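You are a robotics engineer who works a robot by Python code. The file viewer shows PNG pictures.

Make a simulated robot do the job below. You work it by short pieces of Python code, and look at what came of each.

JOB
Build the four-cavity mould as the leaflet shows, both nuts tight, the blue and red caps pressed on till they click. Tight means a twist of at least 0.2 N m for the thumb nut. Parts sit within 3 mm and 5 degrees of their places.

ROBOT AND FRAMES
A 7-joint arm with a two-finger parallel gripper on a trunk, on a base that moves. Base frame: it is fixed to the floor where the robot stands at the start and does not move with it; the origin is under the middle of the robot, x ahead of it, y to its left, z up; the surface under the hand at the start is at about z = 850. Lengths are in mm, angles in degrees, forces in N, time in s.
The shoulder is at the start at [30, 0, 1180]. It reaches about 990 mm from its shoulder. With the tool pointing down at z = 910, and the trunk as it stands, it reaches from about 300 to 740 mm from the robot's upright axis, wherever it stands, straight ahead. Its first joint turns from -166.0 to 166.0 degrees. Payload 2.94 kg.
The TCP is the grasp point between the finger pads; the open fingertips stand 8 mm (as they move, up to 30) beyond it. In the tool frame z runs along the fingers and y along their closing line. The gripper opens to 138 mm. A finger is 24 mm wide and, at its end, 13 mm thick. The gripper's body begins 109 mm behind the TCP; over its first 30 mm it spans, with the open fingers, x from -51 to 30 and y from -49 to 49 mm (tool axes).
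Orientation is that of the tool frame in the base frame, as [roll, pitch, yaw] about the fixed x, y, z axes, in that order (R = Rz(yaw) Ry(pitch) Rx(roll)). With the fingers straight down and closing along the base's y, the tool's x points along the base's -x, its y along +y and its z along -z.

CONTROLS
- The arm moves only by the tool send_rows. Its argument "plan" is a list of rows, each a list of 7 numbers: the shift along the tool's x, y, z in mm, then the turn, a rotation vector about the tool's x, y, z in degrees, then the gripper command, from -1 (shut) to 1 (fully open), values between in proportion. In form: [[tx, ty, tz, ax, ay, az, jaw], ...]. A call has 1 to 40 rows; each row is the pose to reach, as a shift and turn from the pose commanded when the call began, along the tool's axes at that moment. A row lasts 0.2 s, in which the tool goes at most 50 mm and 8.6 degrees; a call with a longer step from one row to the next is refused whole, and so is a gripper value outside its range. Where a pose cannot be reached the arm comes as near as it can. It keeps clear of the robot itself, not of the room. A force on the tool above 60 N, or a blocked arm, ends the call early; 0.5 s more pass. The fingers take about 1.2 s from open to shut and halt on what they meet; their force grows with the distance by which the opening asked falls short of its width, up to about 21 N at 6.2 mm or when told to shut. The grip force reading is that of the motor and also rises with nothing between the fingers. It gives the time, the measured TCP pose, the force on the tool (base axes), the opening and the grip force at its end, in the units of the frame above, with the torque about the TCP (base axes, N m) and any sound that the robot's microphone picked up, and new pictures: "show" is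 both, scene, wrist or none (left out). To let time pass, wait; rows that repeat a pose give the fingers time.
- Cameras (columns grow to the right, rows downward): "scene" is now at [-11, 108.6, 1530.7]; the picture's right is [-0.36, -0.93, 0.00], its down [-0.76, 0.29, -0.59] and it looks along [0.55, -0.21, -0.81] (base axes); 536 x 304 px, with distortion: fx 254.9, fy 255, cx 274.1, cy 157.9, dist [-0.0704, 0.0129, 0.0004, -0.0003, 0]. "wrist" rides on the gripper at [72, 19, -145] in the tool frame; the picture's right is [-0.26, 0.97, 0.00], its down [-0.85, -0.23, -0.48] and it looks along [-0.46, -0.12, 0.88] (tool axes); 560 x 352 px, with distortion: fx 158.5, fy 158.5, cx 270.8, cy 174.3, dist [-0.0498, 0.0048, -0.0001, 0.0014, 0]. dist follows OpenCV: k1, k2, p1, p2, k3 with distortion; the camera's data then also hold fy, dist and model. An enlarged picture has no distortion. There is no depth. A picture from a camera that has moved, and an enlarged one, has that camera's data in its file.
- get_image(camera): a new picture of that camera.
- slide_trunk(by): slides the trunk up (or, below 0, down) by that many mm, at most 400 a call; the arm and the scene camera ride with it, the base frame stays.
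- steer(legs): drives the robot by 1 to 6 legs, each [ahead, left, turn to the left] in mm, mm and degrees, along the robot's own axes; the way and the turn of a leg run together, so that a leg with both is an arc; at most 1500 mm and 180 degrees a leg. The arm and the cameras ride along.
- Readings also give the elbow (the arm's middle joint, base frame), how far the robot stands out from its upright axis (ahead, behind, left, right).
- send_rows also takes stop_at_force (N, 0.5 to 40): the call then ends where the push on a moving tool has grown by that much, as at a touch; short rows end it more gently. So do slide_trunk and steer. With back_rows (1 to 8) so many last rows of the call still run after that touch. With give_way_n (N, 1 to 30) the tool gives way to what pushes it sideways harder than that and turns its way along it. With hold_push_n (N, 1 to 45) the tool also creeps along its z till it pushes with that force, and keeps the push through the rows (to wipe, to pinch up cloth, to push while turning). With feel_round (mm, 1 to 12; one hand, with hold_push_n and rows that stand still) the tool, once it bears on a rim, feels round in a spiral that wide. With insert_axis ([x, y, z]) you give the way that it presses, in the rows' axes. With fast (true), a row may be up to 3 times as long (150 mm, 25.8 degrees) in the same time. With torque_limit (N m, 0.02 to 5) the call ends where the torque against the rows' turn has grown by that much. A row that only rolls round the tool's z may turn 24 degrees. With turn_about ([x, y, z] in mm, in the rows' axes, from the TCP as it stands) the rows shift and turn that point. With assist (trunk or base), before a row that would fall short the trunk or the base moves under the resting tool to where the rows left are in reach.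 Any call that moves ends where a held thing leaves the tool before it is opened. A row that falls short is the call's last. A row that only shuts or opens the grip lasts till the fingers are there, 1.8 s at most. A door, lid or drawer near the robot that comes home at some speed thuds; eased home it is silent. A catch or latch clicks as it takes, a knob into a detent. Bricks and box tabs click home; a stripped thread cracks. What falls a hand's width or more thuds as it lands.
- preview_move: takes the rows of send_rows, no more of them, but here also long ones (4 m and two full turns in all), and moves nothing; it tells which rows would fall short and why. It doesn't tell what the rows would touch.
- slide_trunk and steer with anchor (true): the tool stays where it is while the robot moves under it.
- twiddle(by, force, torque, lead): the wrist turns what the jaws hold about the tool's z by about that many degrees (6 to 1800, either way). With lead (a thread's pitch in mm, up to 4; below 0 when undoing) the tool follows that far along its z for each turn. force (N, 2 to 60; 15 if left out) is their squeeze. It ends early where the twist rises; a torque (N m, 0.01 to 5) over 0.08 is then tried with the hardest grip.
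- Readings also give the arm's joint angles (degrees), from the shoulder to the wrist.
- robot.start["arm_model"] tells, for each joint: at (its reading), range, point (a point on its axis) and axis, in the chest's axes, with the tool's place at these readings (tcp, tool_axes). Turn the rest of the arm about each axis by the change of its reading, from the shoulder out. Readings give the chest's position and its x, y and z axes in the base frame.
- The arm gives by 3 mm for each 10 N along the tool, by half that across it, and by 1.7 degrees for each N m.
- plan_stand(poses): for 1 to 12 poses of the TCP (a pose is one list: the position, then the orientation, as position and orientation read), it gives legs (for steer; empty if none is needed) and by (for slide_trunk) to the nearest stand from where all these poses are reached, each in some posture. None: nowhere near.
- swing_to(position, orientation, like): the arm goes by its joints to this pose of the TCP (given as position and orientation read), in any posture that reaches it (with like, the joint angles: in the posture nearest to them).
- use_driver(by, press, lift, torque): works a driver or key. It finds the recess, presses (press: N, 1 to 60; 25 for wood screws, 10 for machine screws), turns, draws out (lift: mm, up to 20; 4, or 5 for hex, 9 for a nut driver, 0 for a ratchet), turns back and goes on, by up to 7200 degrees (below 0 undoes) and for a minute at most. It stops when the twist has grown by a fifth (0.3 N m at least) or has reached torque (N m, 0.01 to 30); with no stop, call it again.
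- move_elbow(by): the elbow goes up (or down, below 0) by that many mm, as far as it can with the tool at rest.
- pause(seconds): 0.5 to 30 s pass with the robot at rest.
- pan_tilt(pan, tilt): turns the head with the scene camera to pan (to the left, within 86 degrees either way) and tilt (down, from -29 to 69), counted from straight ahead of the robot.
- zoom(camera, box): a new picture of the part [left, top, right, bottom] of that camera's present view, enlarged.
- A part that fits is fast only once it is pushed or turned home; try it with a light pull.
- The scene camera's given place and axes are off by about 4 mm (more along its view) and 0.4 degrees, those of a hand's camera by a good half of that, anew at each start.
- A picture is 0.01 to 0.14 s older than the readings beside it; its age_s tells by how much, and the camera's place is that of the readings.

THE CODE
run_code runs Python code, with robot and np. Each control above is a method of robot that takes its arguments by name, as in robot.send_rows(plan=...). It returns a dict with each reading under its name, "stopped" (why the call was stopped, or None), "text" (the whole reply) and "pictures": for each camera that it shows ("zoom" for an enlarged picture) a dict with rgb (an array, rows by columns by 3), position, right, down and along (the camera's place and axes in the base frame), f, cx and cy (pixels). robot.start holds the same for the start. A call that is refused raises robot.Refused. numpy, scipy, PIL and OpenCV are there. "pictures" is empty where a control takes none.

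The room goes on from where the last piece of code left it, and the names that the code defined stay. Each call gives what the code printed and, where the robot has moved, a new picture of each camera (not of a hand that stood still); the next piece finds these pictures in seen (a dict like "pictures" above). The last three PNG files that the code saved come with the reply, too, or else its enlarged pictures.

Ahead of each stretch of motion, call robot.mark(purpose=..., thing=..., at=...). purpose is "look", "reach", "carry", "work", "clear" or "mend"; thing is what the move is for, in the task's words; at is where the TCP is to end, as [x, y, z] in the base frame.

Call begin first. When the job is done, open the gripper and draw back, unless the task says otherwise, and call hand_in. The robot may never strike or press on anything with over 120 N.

Request:
begin()

```text
The code runs in /workdir/runs/start0.
t: 0.0
position: [423.1, 93.7, 1185.9]
orientation: [-180.0, 0.0, -180.0]
wrist_force: [-0.8, -0.5, -0.6]
torque: [0.01, 0.0, 0.0]
finger_gap: 138.1
gripper_force: 0.0
joint angles: [11.2, 4.6, 25.9, 104.2, -2.1, 71.7, 15.3]
elbow: [94.7, 5.3, 1537.4]
trunk travel left (down, up): [-400.0, 54.0]
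robot x, y, heading: [1.8, -0.6, -0.1]
stands out: [473.0, 283.0, 283.0, 283.0]
chest position: [0.1, 0.9, 1179.3]
chest axes: [[1.0, 0.0, 0.0], [0.0, 1.0, 0.0], [0.0, 0.0, 1.0]]
head pan, tilt: [-20.9, 54.0]
at 0 s; pictures: scene, wrist
```

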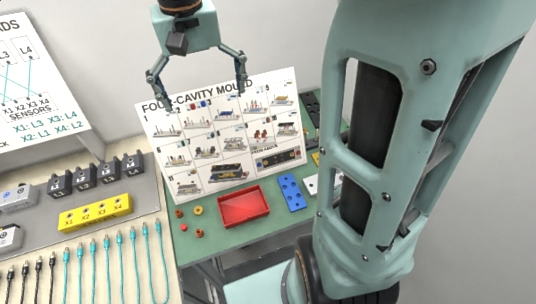

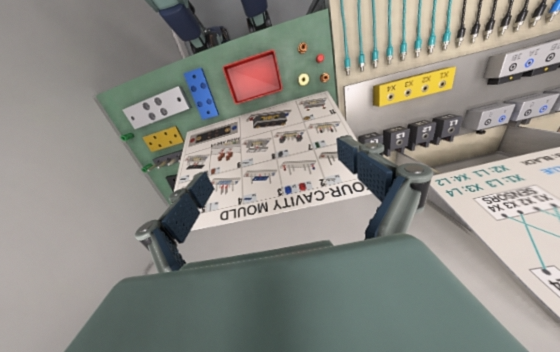

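```python
import os, json
print(os.getcwd())
print({k:v for k,v in robot.start.items() if k not in ('pictures','text')})
from PIL import Image
def sv(p,name):
    Image.fromarray(p['rgb']).save(name)
r=robot.zoom(camera='scene',box=[130,60,320,210])
p=r['pictures']['zoom']; print(p['rgb'].shape,{k:v for k,v in p.items() if k!='rgb'})
sv(p,'a.png')
r=robot.zoom(camera='scene',box=[160,150,340,270])
sv(r['pictures']['zoom'],'b.png')
r=robot.zoom(camera='wrist',box=[90,20,350,200])
sv(r['pictures']['zoom'],'c.png')
```

```text
/workdir/runs/start0
{'stopped': None, 't': 0.0, 'position': [423.1, 93.7, 1185.9], 'orientation': [-180.0, 0.0, -180.0], 'wrist_force': [-0.8, -0.5, -0.6], 'torque': [0.01, 0.0, 0.0], 'finger_gap': 138.1, 'gripper_force': 0.0, 'joint angles': [11.2, 4.6, 25.9, 104.2, -2.1, 71.7, 15.3], 'elbow': [94.7, 5.3, 1537.4], 'trunk travel left (down, up)': [-400.0, 54.0], 'robot x, y, heading': [1.8, -0.6, -0.1], 'stands out': [473.0, 283.0, 283.0, 283.0], 'chest position': [0.1, 0.9, 1179.3], 'chest axes': [[1.0, 0.0, 0.0], [0.0, 1.0, 0.0], [0.0, 0.0, 1.0]], 'head pan, tilt': [-20.9, 54.0], 'arm_model': {'at': [11.17, 4.6, 25.91, 104.2, -2.12, 71.66, 15.33], 'range': [[-164.0, 164.0], [-84.0, 118.0], [-147.0, 147.0], [2.0, 147.0], [-164.0, 164.0], [-115.0, 115.0], [-172.0, 172.0]], 'point': [[30.0, 0.0, -140.0], [30.0, 0.0, 0.0], [38.5, -1.7, 107.7], [91.3, 3.1, 356.4], [204.6, 32.9, 353.6], [422.5, 92.6, 278.7], [422.5, 92.6, 208.7]], 'axis': [[0.0, 0.0, -1.0], [0.1937, 0.9811, 0.0], [0.0788, -0.0155, 0.9968], [-0.253, 0.9668, 0.0351], [0.9155, 0.251, -0.3146], [-0.2645, 0.9644, -0.0001], [0.0001, -0.0001, -1.0]], 'slides': [False, False, False, False, False, False, False], 'tcp': [422.5, 92.6, 6.7], 'tool_axes': [[-1.0, 0.0, -0.0001], [0.0, 1.0, -0.0001],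 [0.0001, -0.0001, -1.0]]}}
(306, 536, 3) {'position': array([ -11. ,  108.6, 1530.7]), 'right': array([-0.3569, -0.9341,  0.    ]), 'down': array([-0.7557,  0.2887, -0.5879]), 'along': array([ 0.5491, -0.2098, -0.809 ]), 'f': 505.2, 'cx': 369.2, 'cy': 200.4, 'age_s': 0.031}
at 0 s; pictures: a.png, b.png, c.png
```

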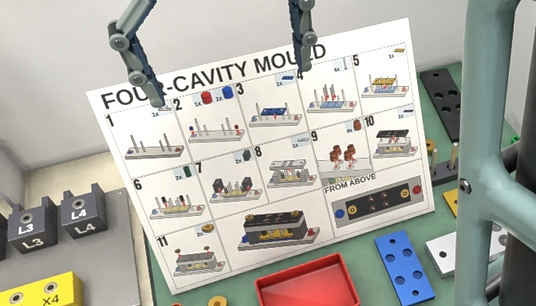

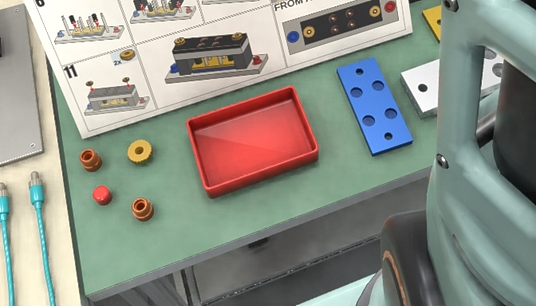

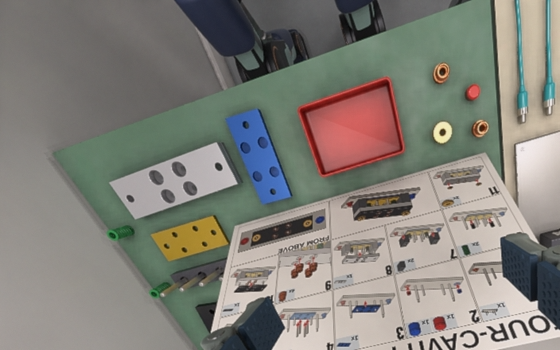

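```python
def Z(cam,box,name=None,scale=2):
    r=robot.zoom(camera=cam,box=[float(b) for b in box]); p=r['pictures']['zoom']
    if name:
        im=Image.fromarray(p['rgb']); im=im.resize((int(im.width*scale),int(im.height*scale)),Image.LANCZOS); im.save(name)
    return p
Z('scene',[140,95,230,146],'a.png')
Z('scene',[215,80,305,131],'b.png')
Z('scene',[150,130,240,181],'c.png')
```

```text
at 0 s; pictures: a.png, b.png, c.png
```

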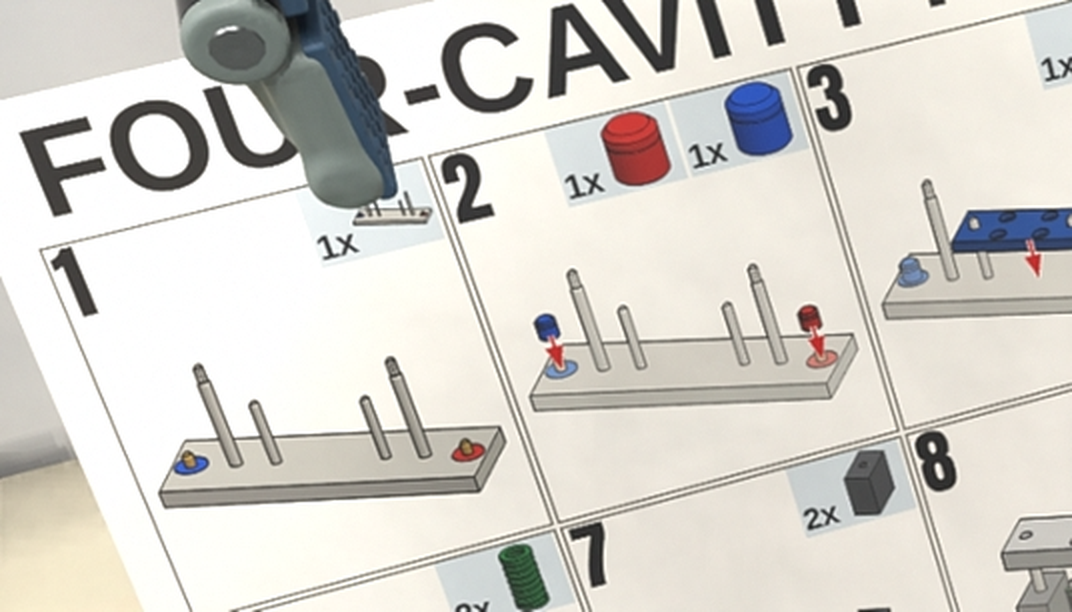

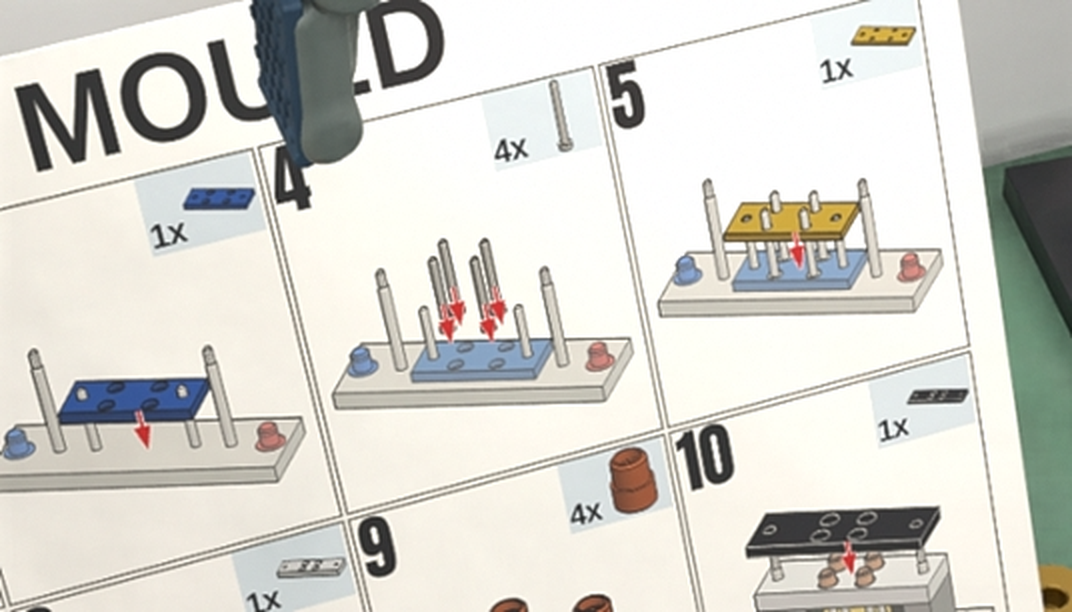

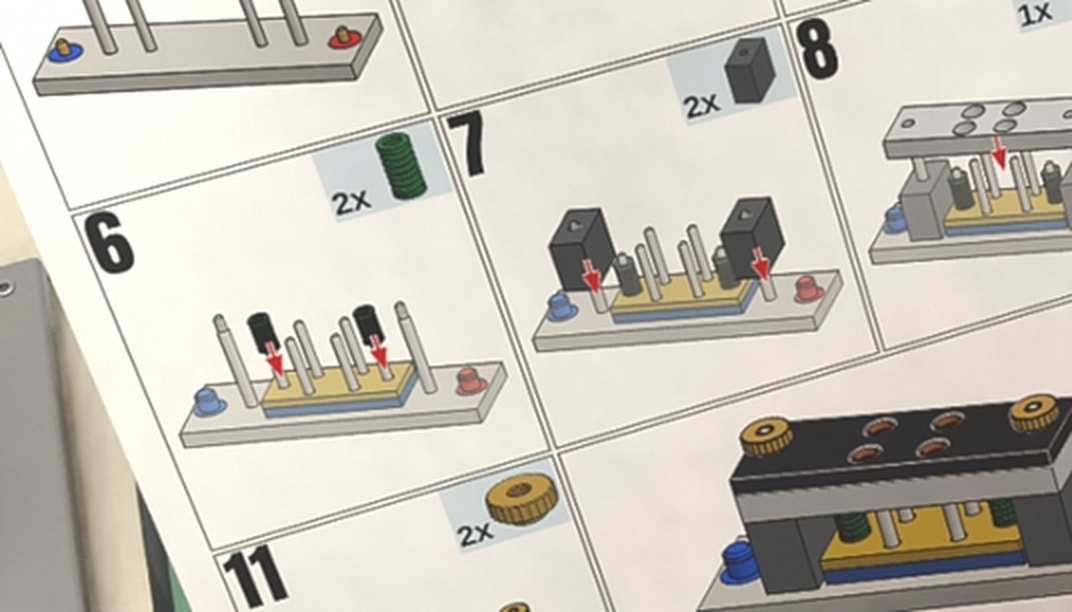

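```python
Z('scene',[220,105,310,156],'a.png')
Z('scene',[160,155,250,206],'b.png')
Z('scene',[230,135,320,186],'c.png')
```

```text
at 0 s; pictures: a.png, b.png, c.png
```

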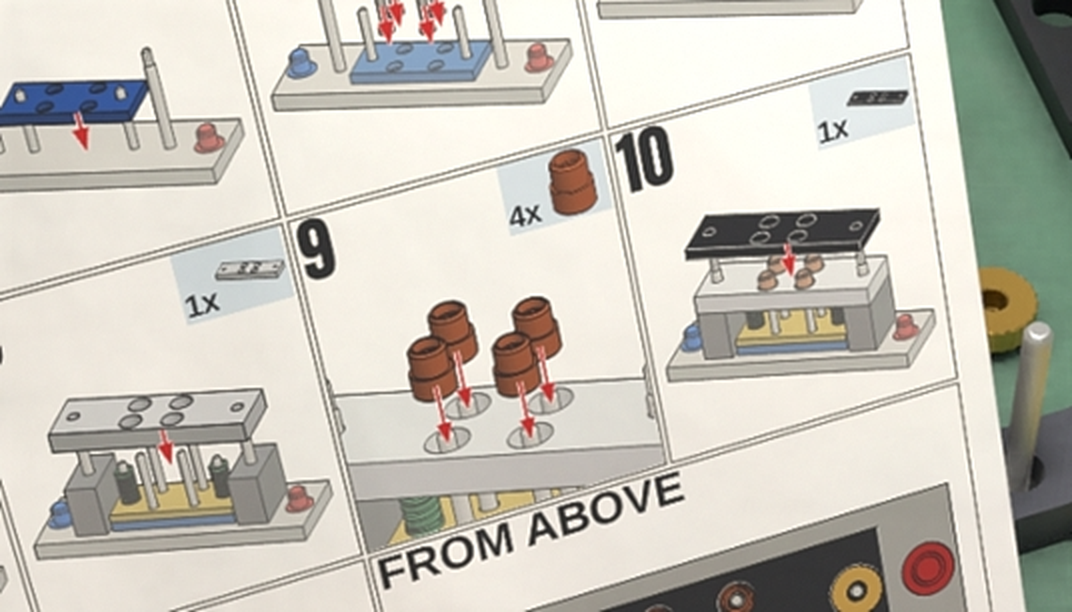

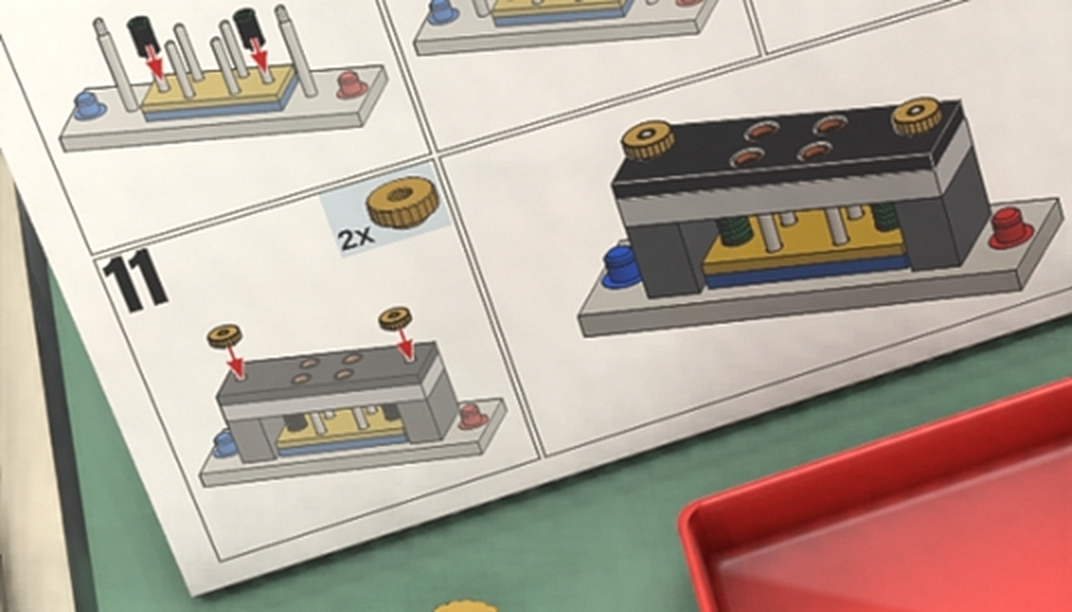

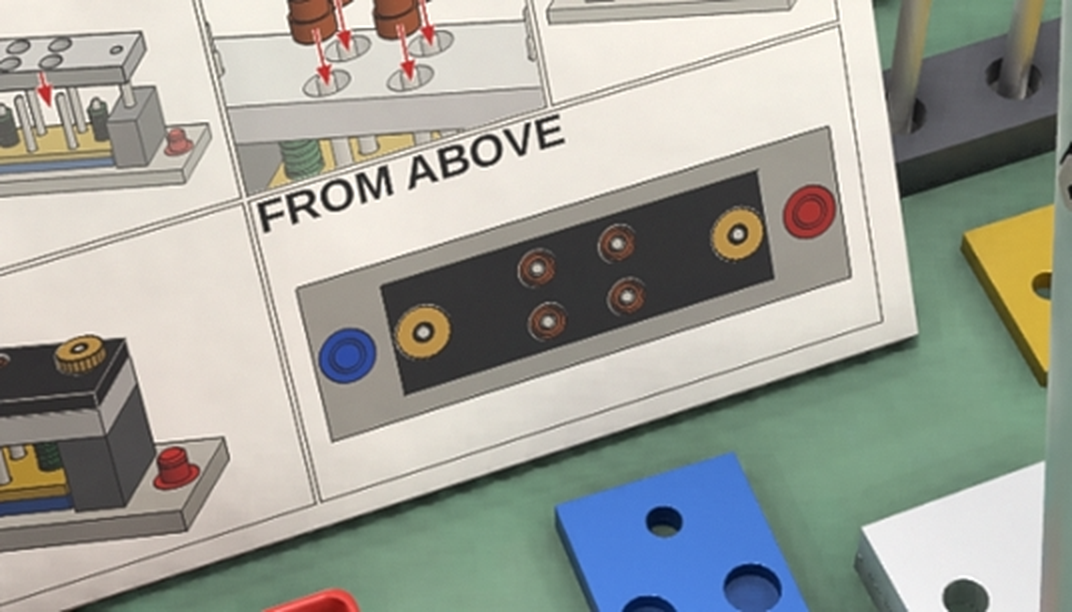

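```python
import cv2
DIST={'scene':np.array([-0.0704,0.0129,0.0004,-0.0003,0]),'wrist':np.array([-0.0498,0.0048,-0.0001,0.0014,0])}
def ray(p,u,v):
    fx=p['f']; fy=p.get('fy',fx)
    if 'dist' in p and p['dist'] is not None:
        K=np.array([[fx,0,p['cx']],[0,fy,p['cy']],[0,0,1]])
        x,y=cv2.undistortPointsIter(np.array([[[u,v]]],float),K,np.array(p['dist'],float),None,None,(3,50,1e-9))[0,0]
    else:
        x=(u-p['cx'])/fx; y=(v-p['cy'])/fy
    d=np.array(p['along'])+x*np.array(p['right'])+y*np.array(p['down'])
    return np.array(p['position'],float),d/np.linalg.norm(d)
def onz(p,u,v,z):
    o,d=ray(p,u,v); return o+d*(z-o[2])/d[2]
def proj(p,X):
    X=np.atleast_2d(np.array(X,float))-np.array(p['position'])
    c=np.stack([X@np.array(p['right']),X@np.array(p['down']),X@np.array(p['along'])],1)
    fx=p['f']; fy=p.get('fy',fx)
    K=np.array([[fx,0,p['cx']],[0,fy,p['cy']],[0,0,1]])
    d=np.array(p['dist'],float) if p.get('dist') is not None else np.zeros(5)
    return cv2.projectPoints(c,np.zeros(3),np.zeros(3),K,d)[0][:,0]
def tri(rs):
    A=np.zeros((3,3));b=np.zeros(3)
    for o,d in rs:
        M=np.eye(3)-np.outer(d,d);A+=M;b+=M@o
    X=np.linalg.solve(A,b)
    return X,[round(float(np.linalg.norm(np.cross(X-o,d))),2) for o,d in rs]
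S0=robot.start['pictures']['scene'];W0=robot.start['pictures']['wrist']
print({k:v for k,v in S0.items() if k!='rgb'});print({k:v for k,v in W0.items() if k!='rgb'})
for n,a,b in [('redcap',(184,228),(320,59)),('nut',(198,210),(304,79)),('bush',(179,213),(324,77)),('bush2',(199,233),(303,47))]:
    print(n,tri([ray(S0,*a),ray(W0,*b)]))
Z('scene',[270,70,400,200],'a.png')
Z('wrist',[80,70,230,230],'b.png')
Z('wrist',[120,150,400,300],'c.png')
```

```text
{'position': array([ -11. ,  108.6, 1530.7]), 'right': array([-0.3569, -0.9341,  0.    ]), 'down': array([-0.7557,  0.2887, -0.5879]), 'along': array([ 0.5491, -0.2098, -0.809 ]), 'f': 254.9, 'cx': 274.1, 'cy': 157.9, 'fy': 255.0, 'dist': array([-0.0704,  0.0129,  0.0004, -0.0003,  0.    ]), 'model': 'radial', 'age_s': 0.031}
{'position': array([ 351.2,  112.6, 1331.1]), 'right': array([2.609e-01, 9.654e-01, 8.000e-04]), 'down': array([ 0.8486, -0.2298,  0.4765]), 'along': array([ 0.4602, -0.1237, -0.8791]), 'f': 158.5, 'cx': 270.8, 'cy': 174.3, 'fy': 158.5, 'dist': array([-0.0498,  0.0048, -0.0001,  0.0014,  0.    ]), 'model': 'radial', 'age_s': 0.052}
redcap (array([315.13353199, 251.741864  , 850.29290527]), [0.43, 0.43])
nut (array([349.42508706, 202.45744835, 861.18953477]), [0.44, 0.44])
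bush (array([357.93546274, 253.94101727, 862.89241512]), [1.53, 1.53])
bush2 (array([281.27107146, 212.6535288 , 861.89760226]), [1.02, 1.02])
at 0 s; pictures: a.png, b.png, c.png
```

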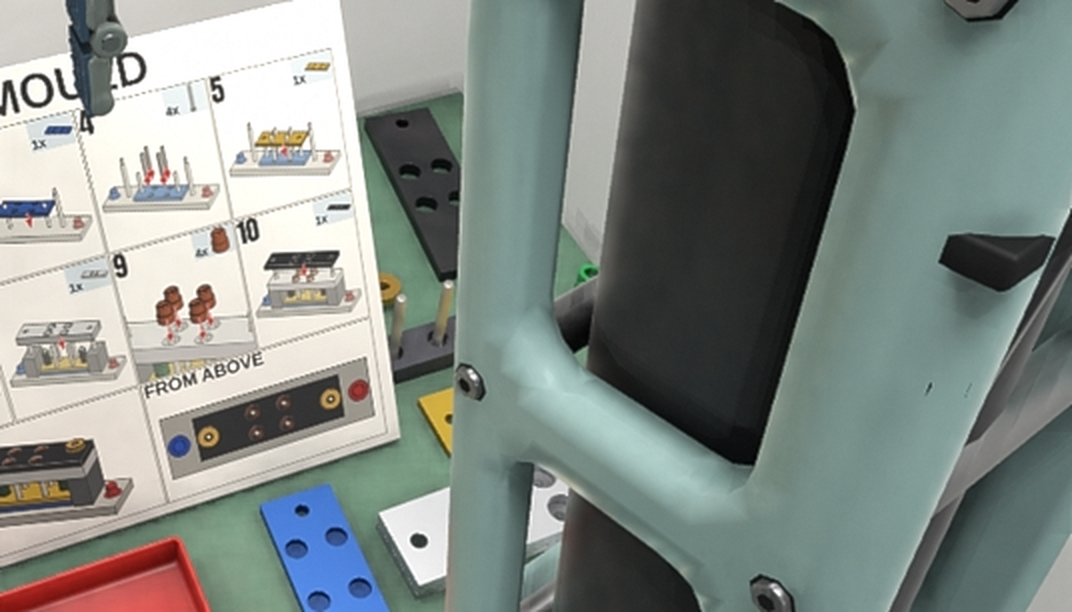

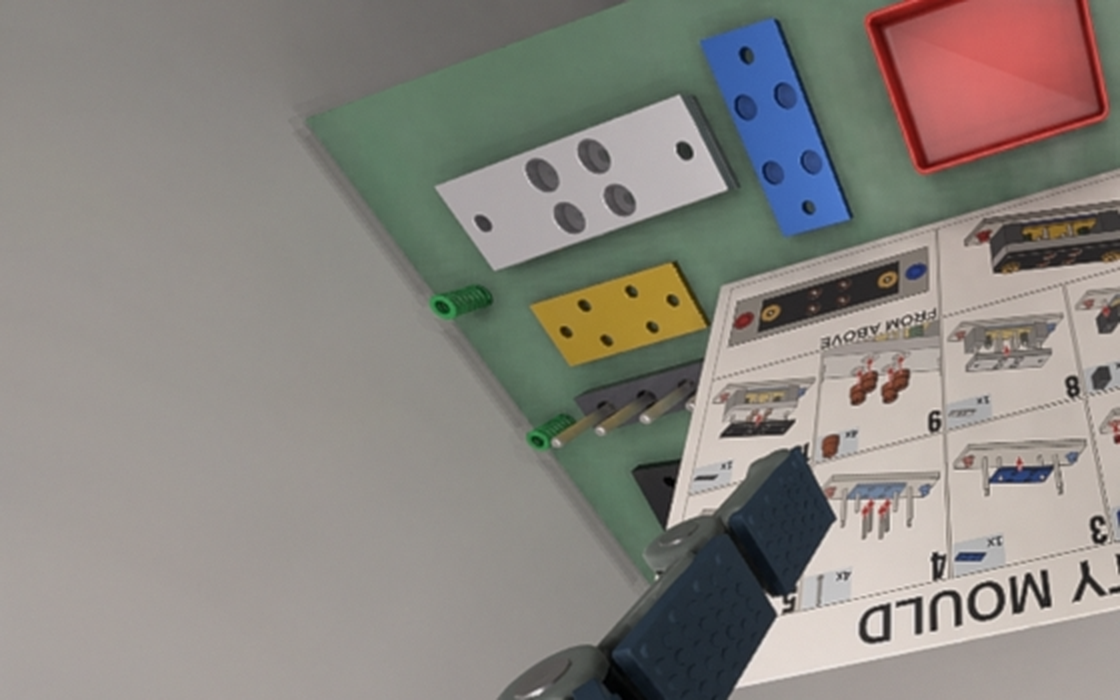

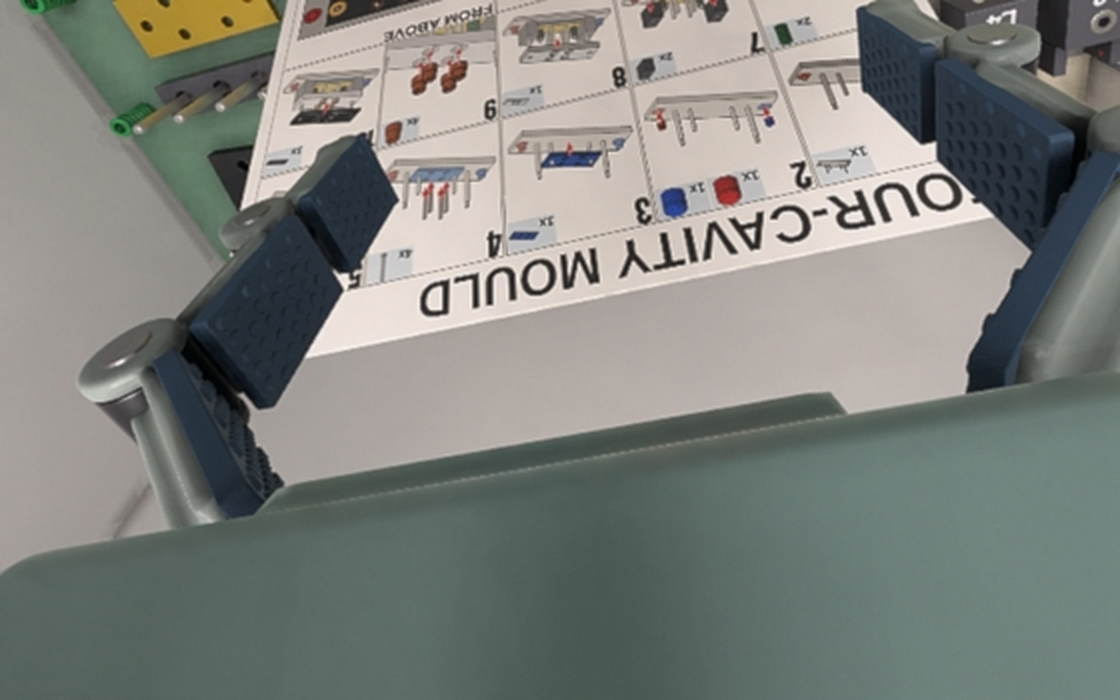

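```python
pa=Z('scene',[130,60,320,210]); pc=Z('wrist',[90,20,350,200]); pd=Z('wrist',[120,150,400,300])
print('BR',tri([ray(pa,435,213),ray(pc,235,225)]))
print('BL',tri([ray(pa,173,305),ray(pc,486,153)]))
print('TR',tri([ray(pa,409,19),ray(pd,296/2,358/2)]))
for z in (950,1000,1050,1100,1150): print(z,onz(pa,409,19,z),onz(pa,86,91,z))
for n,uv in dict(tl=(52,153),tr=(492,0),).items(): print(n,onz(pc,*uv,850))
for n,uv in dict(nl=(178,266),fl=(152,152),fr=(325,88),f2=(305,91)).items(): print(n,onz(S0,*uv,850))
Z('scene',[100,80,200,200],'a.png')
Z('wrist',[300,100,460,260],'b.png')
Z('scene',[0,0,536,304],'c.png')
```

```text
BR (array([ 391.51869104, -162.4856418 ,  847.41976815]), [2.06, 2.06])
BL (array([397.20398241, 272.64322256, 815.92350441]), [0.66, 0.66])
TR (array([ 622.60127074, -197.9686884 , 1040.29699419]), [11.2, 11.2])
950 [ 758.52914883 -267.31355471  950.        ] [766.58098549 322.67978879 950.        ]
1000 [ 692.27039656 -234.94627774 1000.        ] [ 699.6289461  304.2468812 1000.       ]
1050 [ 626.01164429 -202.57900077 1050.        ] [ 632.67690671  285.81397361 1050.        ]
1100 [ 559.75289203 -170.2117238  1100.        ] [ 565.72486731  267.38106601 1100.        ]
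1150 [ 493.49413976 -137.84444683 1150.        ] [ 498.77282792  248.94815842 1150.        ]
tl [ 221.18302899 -377.79516606  850.        ]
tr [226.85591354 285.3063357  850.        ]
nl [218.91304713 284.6568318  850.        ]
fl [623.02108278 312.26736706 850.        ]
fr [ 711.50788283 -394.47309769  850.        ]
f2 [ 723.09262573 -307.84306272  850.        ]
at 0 s; pictures: a.png, b.png, c.png
```

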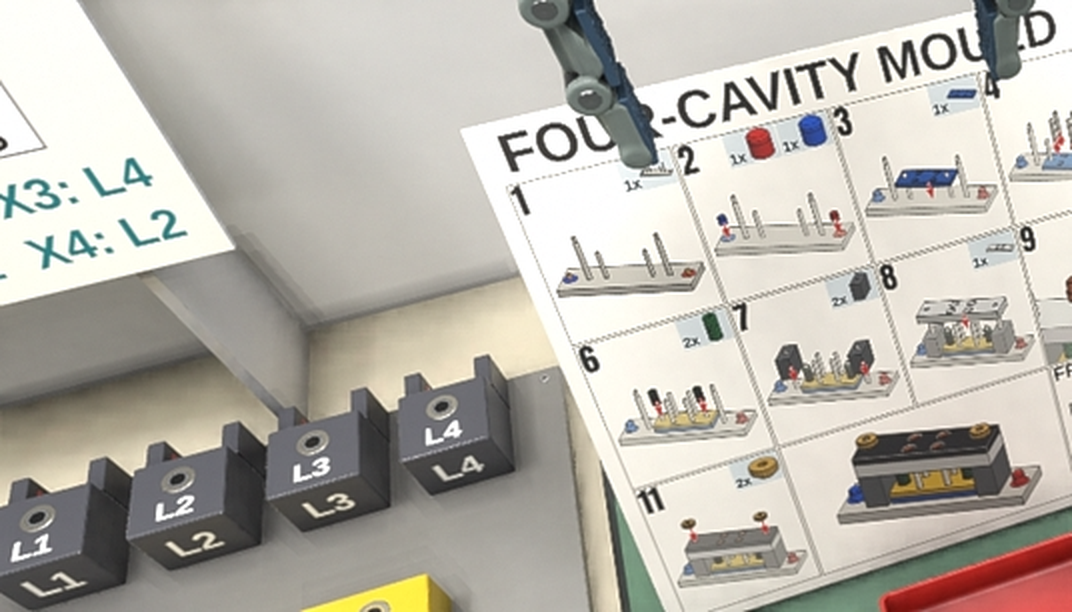

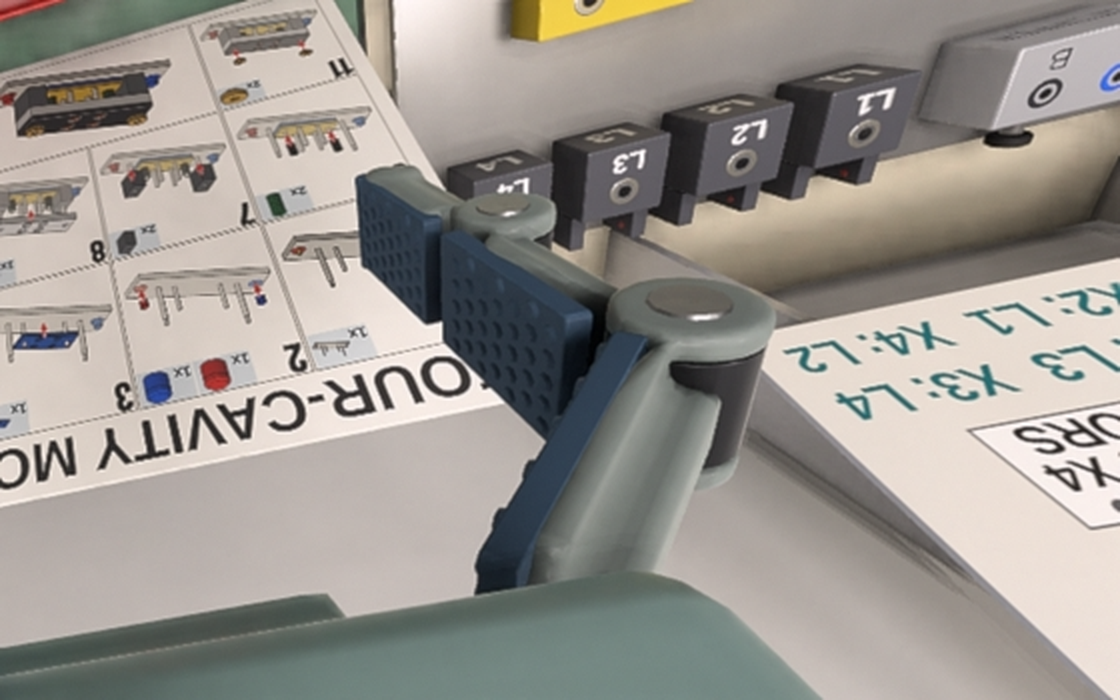

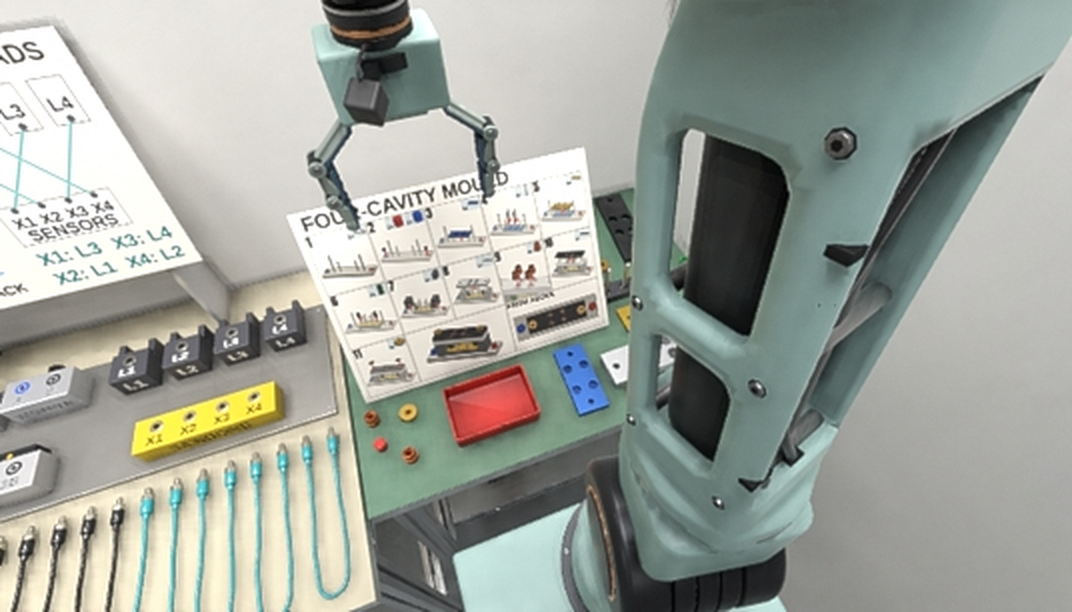

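```python
p1=Z('scene',[215,60,305,111],'a.png')
p2=Z('wrist',[180,180,300,255],'b.png')
p3=Z('wrist',[175,95,335,195],'c.png')
```

```text
at 0 s; pictures: a.png, b.png, c.png
```

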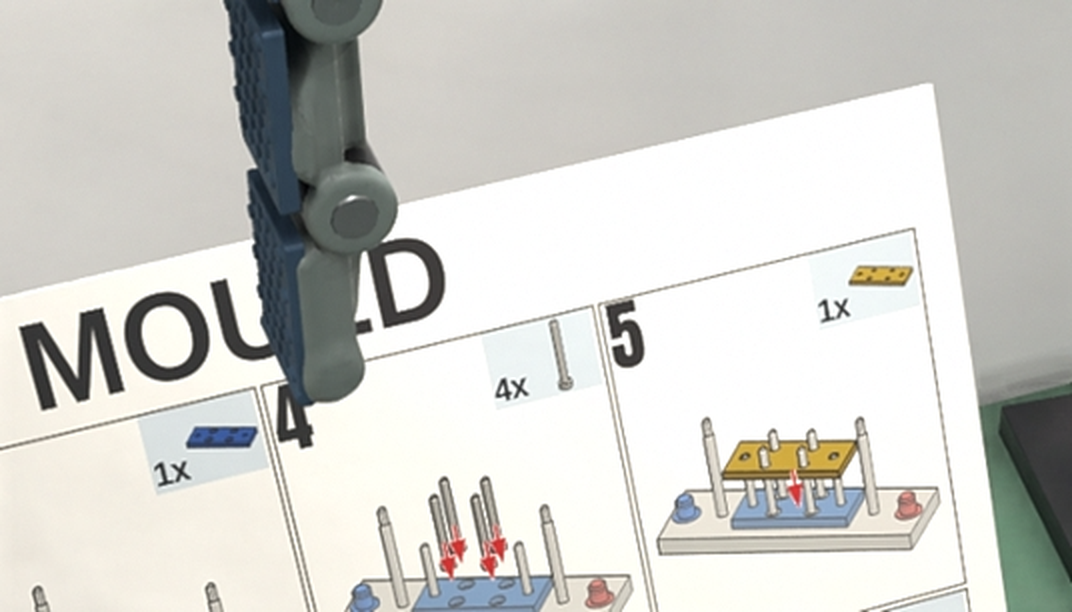

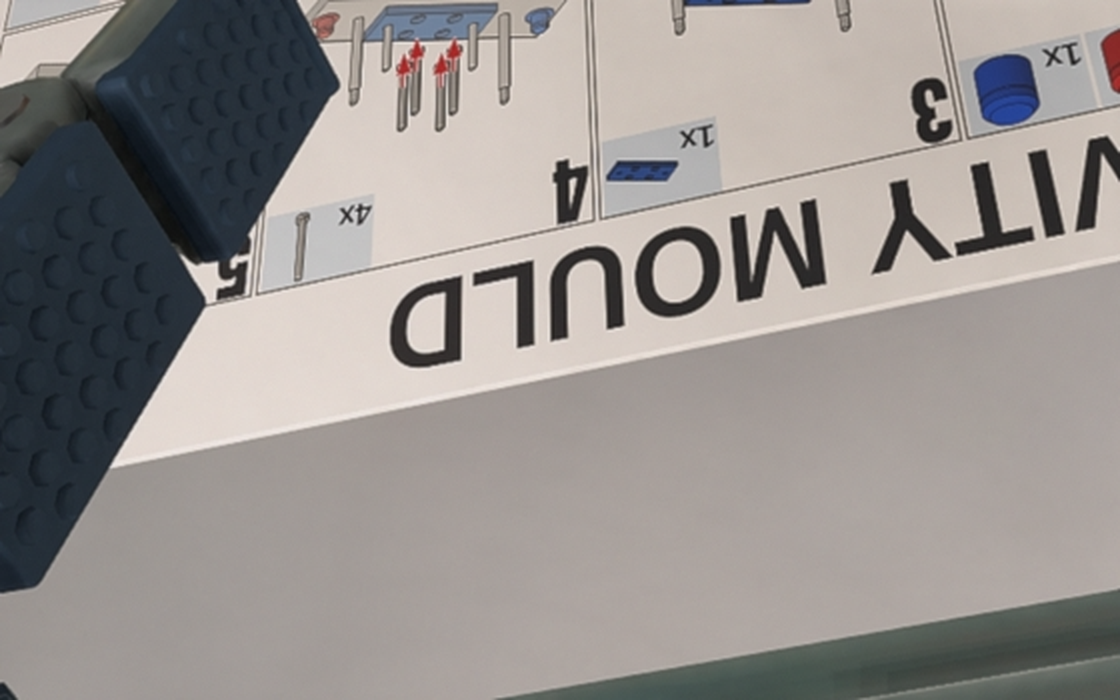

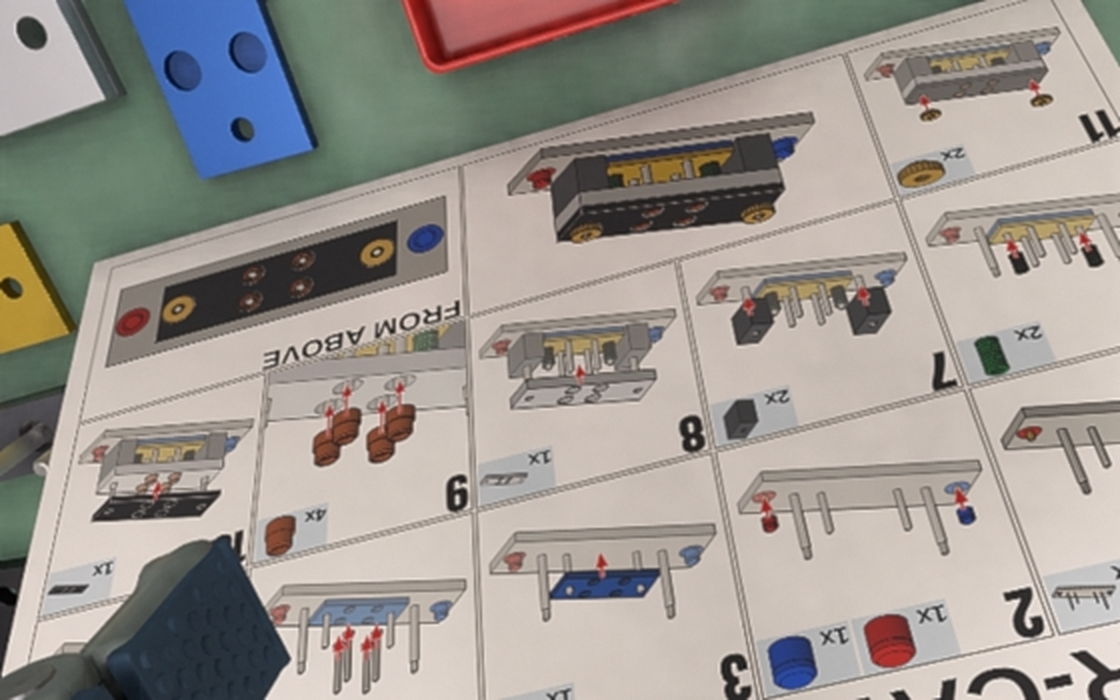

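```python
h=lambda u,v:((u+.5)/2-.5,(v+.5)/2-.5)
A,e=tri([ray(p1,*h(598,304)),ray(p2,*h(254,296))]);print('4/5 top',A,e)
B,e=tri([ray(p1,*h(258,386)),ray(p2,*h(597,220))]);print('3/4 top',B,e)
p4=Z('scene',[230,135,320,186]); p5=Z('scene',[160,155,250,206])
C,e=tri([ray(p4,*h(917,335)),ray(p3,*h(94,263))]);print('BR',C,e)
D,e=tri([ray(p4,*h(808,211)),ray(p3,*h(133,321))]);print('red',D,e)
E,e=tri([ray(p4,*h(347,355)),ray(p3,*h(426,238))]);print('blue',E,e)
F,e=tri([ray(p5,*h(541,458)),ray(p3,*h(846,54))]);print('11 br',F,e)
G,e=tri([ray(p5,*h(438,157)),ray(p3,*h(897,200))]);print('11 tr',G,e)
P=np.array([A,B,C,D,E,F,G]);c=P.mean(0);n=np.linalg.svd(P-c)[2][2];print(n,(P-c)@n)
def onpl(p,u,v,c,n):
    o,d=ray(p,u,v);return o+d*((c-o)@n)/(d@n)
print(onpl(p1,*h(932,83),c,n),onpl(pa,86,91,c,n),onpl(p5,*h(195,596),c,n))
```

```text
4/5 top [ 526.90419993  -70.92918267 1089.56764393] [0.52, 0.52]
3/4 top [ 525.63418508   10.3586891  1090.83192854] [0.79, 0.79]
BR [ 392.15782694 -160.77639852  854.33821364] [1.39, 1.39]
red [ 414.2187647  -134.44938828  894.88888555] [0.94, 0.94]
blue [414.70399007  -6.13400857 893.43799666] [0.89, 0.89]
11 br [396.49633948 172.54836613 857.58894196] [0.98, 0.98]
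11 tr [440.76625664 171.80939924 932.48109376] [0.86, 0.86]
[ 0.8703459  -0.00964567 -0.4923464 ] [ 1.14844172 -1.3634527   0.55348829 -0.46478401 -0.56581838 -0.4861312
  1.17825627]
[ 540.29718119 -158.71596438 1117.29554174] [ 544.24453792  261.46720692 1116.04157961] [393.76748822 262.6344052  850.01273914]
at 0 s; pictures: 023_zoom.png, 024_zoom.png
```

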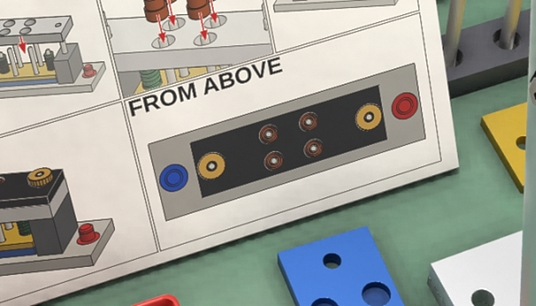

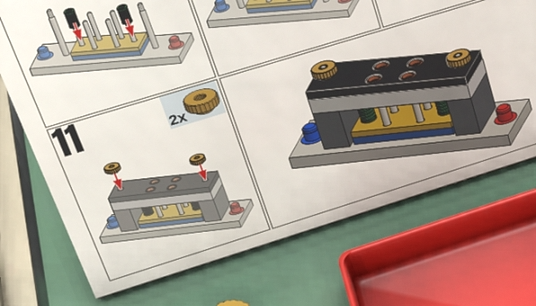

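```python
p6=Z('scene',[100,80,200,200])
for uv in [(305,330),(510,275)]: print(onz(p6,*h(*uv),850))
p7=Z('scene',[290,70,350,130],'a.png')
p8=Z('scene',[270,70,400,200])
for uv in [(362,118),(460,92),(566,218),(598,258)]: print(onz(p8,*h(*uv),850))
for n,uv in dict(blk1=(366,119),blk2=(428,108),blk3=(445,278),nut=(385,288),spr=(588,272)).items(): print(n,onz(p8,*h(*uv),860))
Z('wrist',[150,200,450,300],'b.png')
Z('wrist',[0,100,200,350],'c.png')
```

```text
[720.96884719 471.88648388 850.        ]
[723.25878079 334.50465885 850.        ]
[ 717.09150807 -276.68799396  850.        ]
[ 718.00701403 -373.20346425  850.        ]
[ 544.5920896  -381.53804905  850.        ]
[ 496.27546958 -382.65816282  850.        ]
blk1 [ 703.96304229 -273.72197166  860.        ]
blk2 [ 697.92627628 -330.21895797  860.        ]
blk3 [ 512.54222741 -254.12114497  860.        ]
nut [ 519.6477635  -206.50067854  860.        ]
spr [ 478.63605198 -360.46575279  860.        ]
at 0 s; pictures: a.png, b.png, c.png
```

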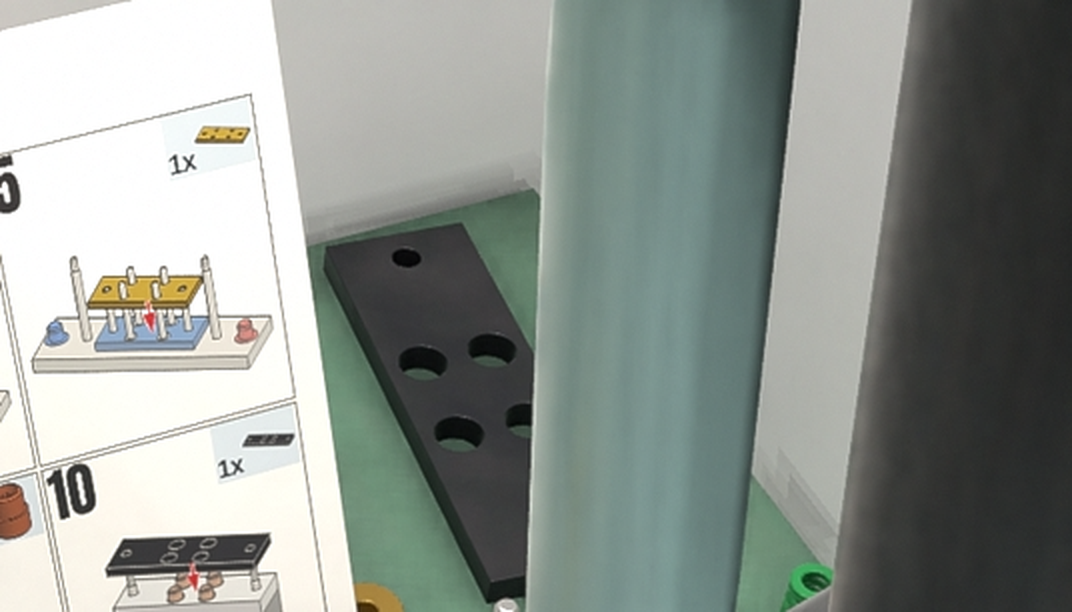

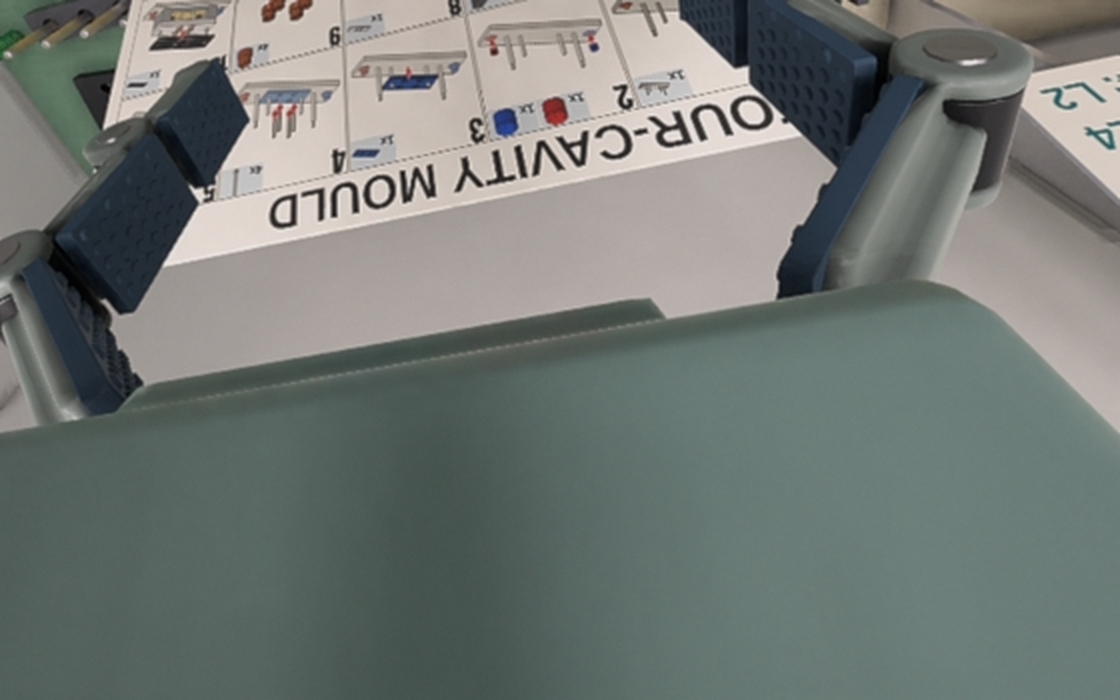

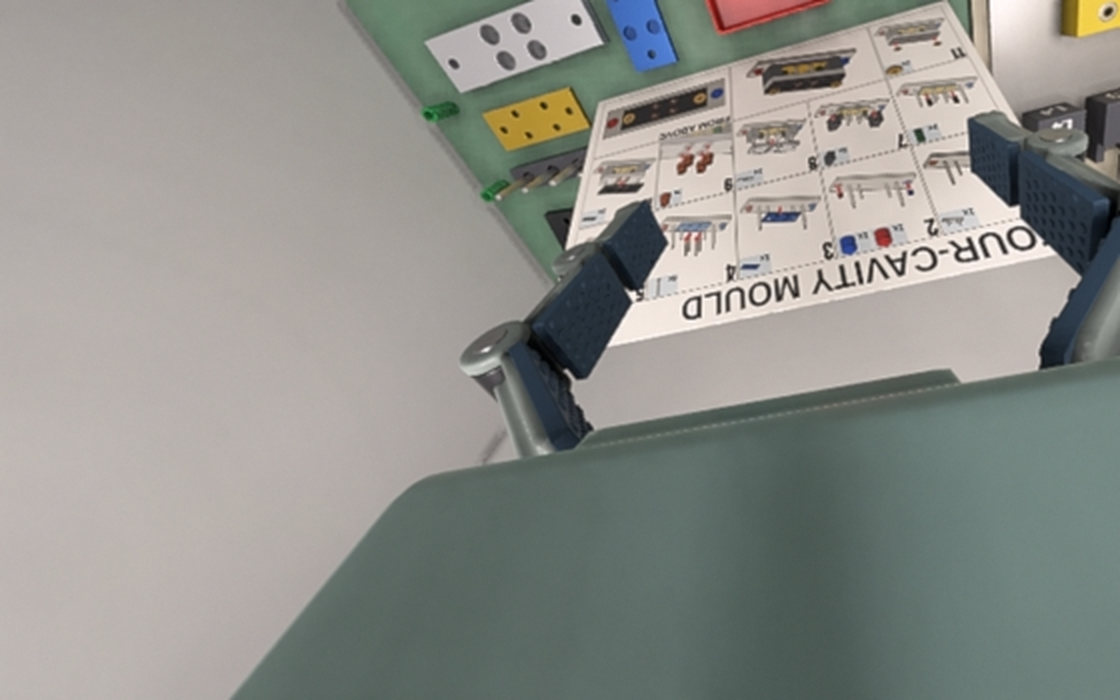

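```python
from scipy.spatial.transform import Rotation as Rot, Slerp
np.set_printoptions(precision=2,suppress=True,linewidth=150)
def Rd(psi):
    c,s=np.cos(np.radians(psi)),np.sin(np.radians(psi))
    return np.array([[c,s,0],[s,-c,0],[0,0,-1.]])
ST={'r':robot.start,'jaw':1.0}
def cur():
    r=ST['r']; return np.array(r['position'],float),Rot.from_euler('xyz',r['orientation'],degrees=True).as_matrix()
def psi_of(R): return np.degrees(np.arctan2(R[1,0],R[0,0]))
def J(mm): return float(np.clip(mm/138*2-1,-1,1))
def rep(r):
    ST['r']=r
    p,R=cur()
    print('t',r['t'],'p',p,'psi %.1f'%psi_of(R),'z',np.round(R[:,2],3),'F',r['wrist_force'],'T',r['torque'],'gap',r['finger_gap'],'gf',r['gripper_force'],'| stop:',r['stopped'])
    ex=[l for l in r['text'].split('\n') if not any(l.startswith(k) for k in ('t:','position','orientation','wrist_force','torque:','finger_gap','gripper_force','joint angles','elbow','trunk travel','robot x','stands out','chest','head pan'))]
    if ex: print('   ',' / '.join(ex))
    return r
def mkpath(wps,v=45.,w=8.0,rad=40.,ease=True,start=None):
    """wps: list of (pos,R or None,jaw_mm or None[,v]); returns list of (pos,R,jaw)"""
    p0,R0=cur() if start is None else start
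    P=[p0];Rs=[R0];Js=[ST['jaw']];Vs=[]
    for wp in wps:
        P.append(np.array(wp[0],float));Rs.append(Rs[-1] if wp[1] is None else wp[1]);Js.append(Js[-1] if wp[2] is None else J(wp[2]));Vs.append(wp[3] if len(wp)>3 else v)
    n=len(P)-1
    sl=Slerp(np.arange(n+1),Rot.from_matrix(np.array(Rs)))
    L=[np.linalg.norm(P[i+1]-P[i]) for i in range(n)]
    s=np.linspace(0,n,n*400+1)
    X=np.stack([np.interp(s,np.arange(n+1),np.array(P)[:,k]) for k in range(3)],1)
    for i in range(1,n):
        d=min(rad,L[i-1]*0.45,L[i]*0.45)
        if d<0.5: continue
        a=i-d/L[i-1];b=i+d/L[i]
        A=P[i]+(P[i-1]-P[i])*d/L[i-1];B=P[i]+(P[i+1]-P[i])*d/L[i]
        m=(s>=a)&(s<=b); ss=s[m]; t=np.where(ss<i,0.5*(ss-a)/(i-a),0.5+0.5*(ss-i)/(b-i))[:,None]
        X[m]=(1-t)**2*A+2*t*(1-t)*P[i]+t**2*B
    RR=sl(s); dang=np.degrees((RR[:-1].inv()*RR[1:]).magnitude()); dl=np.linalg.norm(np.diff(X,axis=0),axis=1)
    jj=np.interp(s,np.arange(n+1),Js)
    vv=np.array(Vs)[np.minimum(s[:-1].astype(int),n-1)]
    dt=np.maximum(np.maximum(dl/vv,dang/w),np.abs(np.diff(jj))/0.33)+1e-9
    T=np.concatenate([[0],np.cumsum(dt)]);tot=T[-1]
    if ease and tot>1.5:
        ra=min(2.0,tot); N=int(np.ceil(tot+ra)); t=np.arange(1,N+1)*(tot+ra)/N; TT=tot+ra
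        u=np.where(t<ra,t*t/(2*ra),np.where(t>TT-ra,tot-(TT-t)**2/(2*ra),t-ra/2))
    else:
        N=max(1,int(np.ceil(tot)));u=np.arange(1,N+1)*tot/N
    si=np.interp(u,T,s); si[-1]=n
    return [(np.array([np.interp(q,s,X[:,k]) for k in range(3)]),sl([q]).as_matrix()[0],float(np.interp(q,s,jj))) for q in si]
def torows(path,start=None):
    p0,R0=cur() if start is None else start
    return [[*map(float,R0.T@(p-p0)),*map(float,Rot.from_matrix(R0.T@R).as_rotvec(degrees=True)),j] for p,R,j in path]
def go(wps,v=45.,w=8.0,rad=40.,hold=0,ease=True,**kw):
    path=mkpath(wps,v,w,rad,ease); path+= [path[-1]]*hold
    st=cur()
    while path:
        seg,path=path[:40],path[40:]
        r=robot.send_rows(plan=torows(seg,st),**kw); ST['jaw']=seg[-1][2]; st=(seg[-1][0],seg[-1][1])
        if r['stopped']: break
    return rep(r)
def pv(wps,**k):
    path=mkpath(wps,**k); rows=torows(path)
    if len(rows)>40: rows=rows[1::2]+[rows[-1]]
    print(len(path),robot.preview_move(plan=rows)['text'])
wp=[((605,30,1190),Rd(90),50)]
pv(wp)
```

```text
14 every row is in reach
at 0 s; pictures: scene, wrist
```

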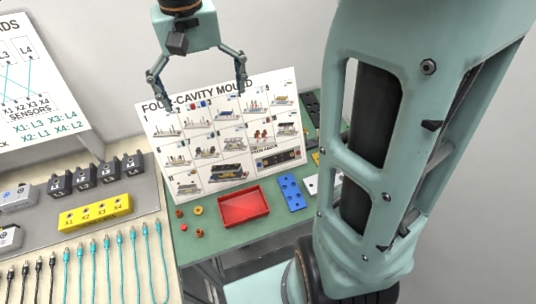

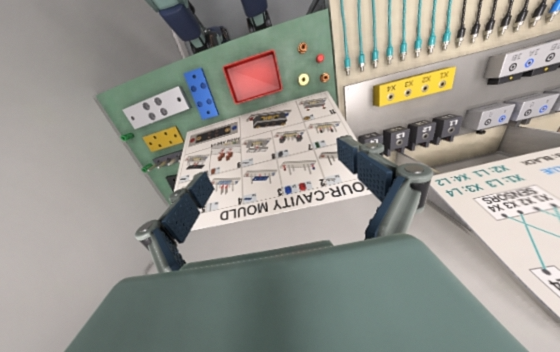

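```python
K0={}
K0['s_small']=Z('scene',[150,198,240,249],'a.png')
K0['s_blue']=Z('scene',[250,165,340,216])
K0['w_small']=Z('wrist',[270,35,364,94],'b.png')
K0['w_blue']=Z('wrist',[150,62,250,125])
K0['w_white']=Z('wrist',[105,78,199,137])
K0['w_yel']=Z('wrist',[110,120,204,179],'c.png')
robot.mark(purpose='look',thing='mould base behind the leaflet',at=[605,30,1190])
r=go(wp)
```

```text
t 3.2 p [ 604.7   28.3 1192.2] psi 89.9 z [-0.  0. -1.] F [-1.3, -0.3, 0.8] T [-0.01, 0.01, -0.03] gap 49.6 gf 0.0 | stop: None
    joints allow a turn about the tool's z of: [80.0, -290.0]
at 3 s; pictures: scene, wrist, a.png, b.png, c.png
```

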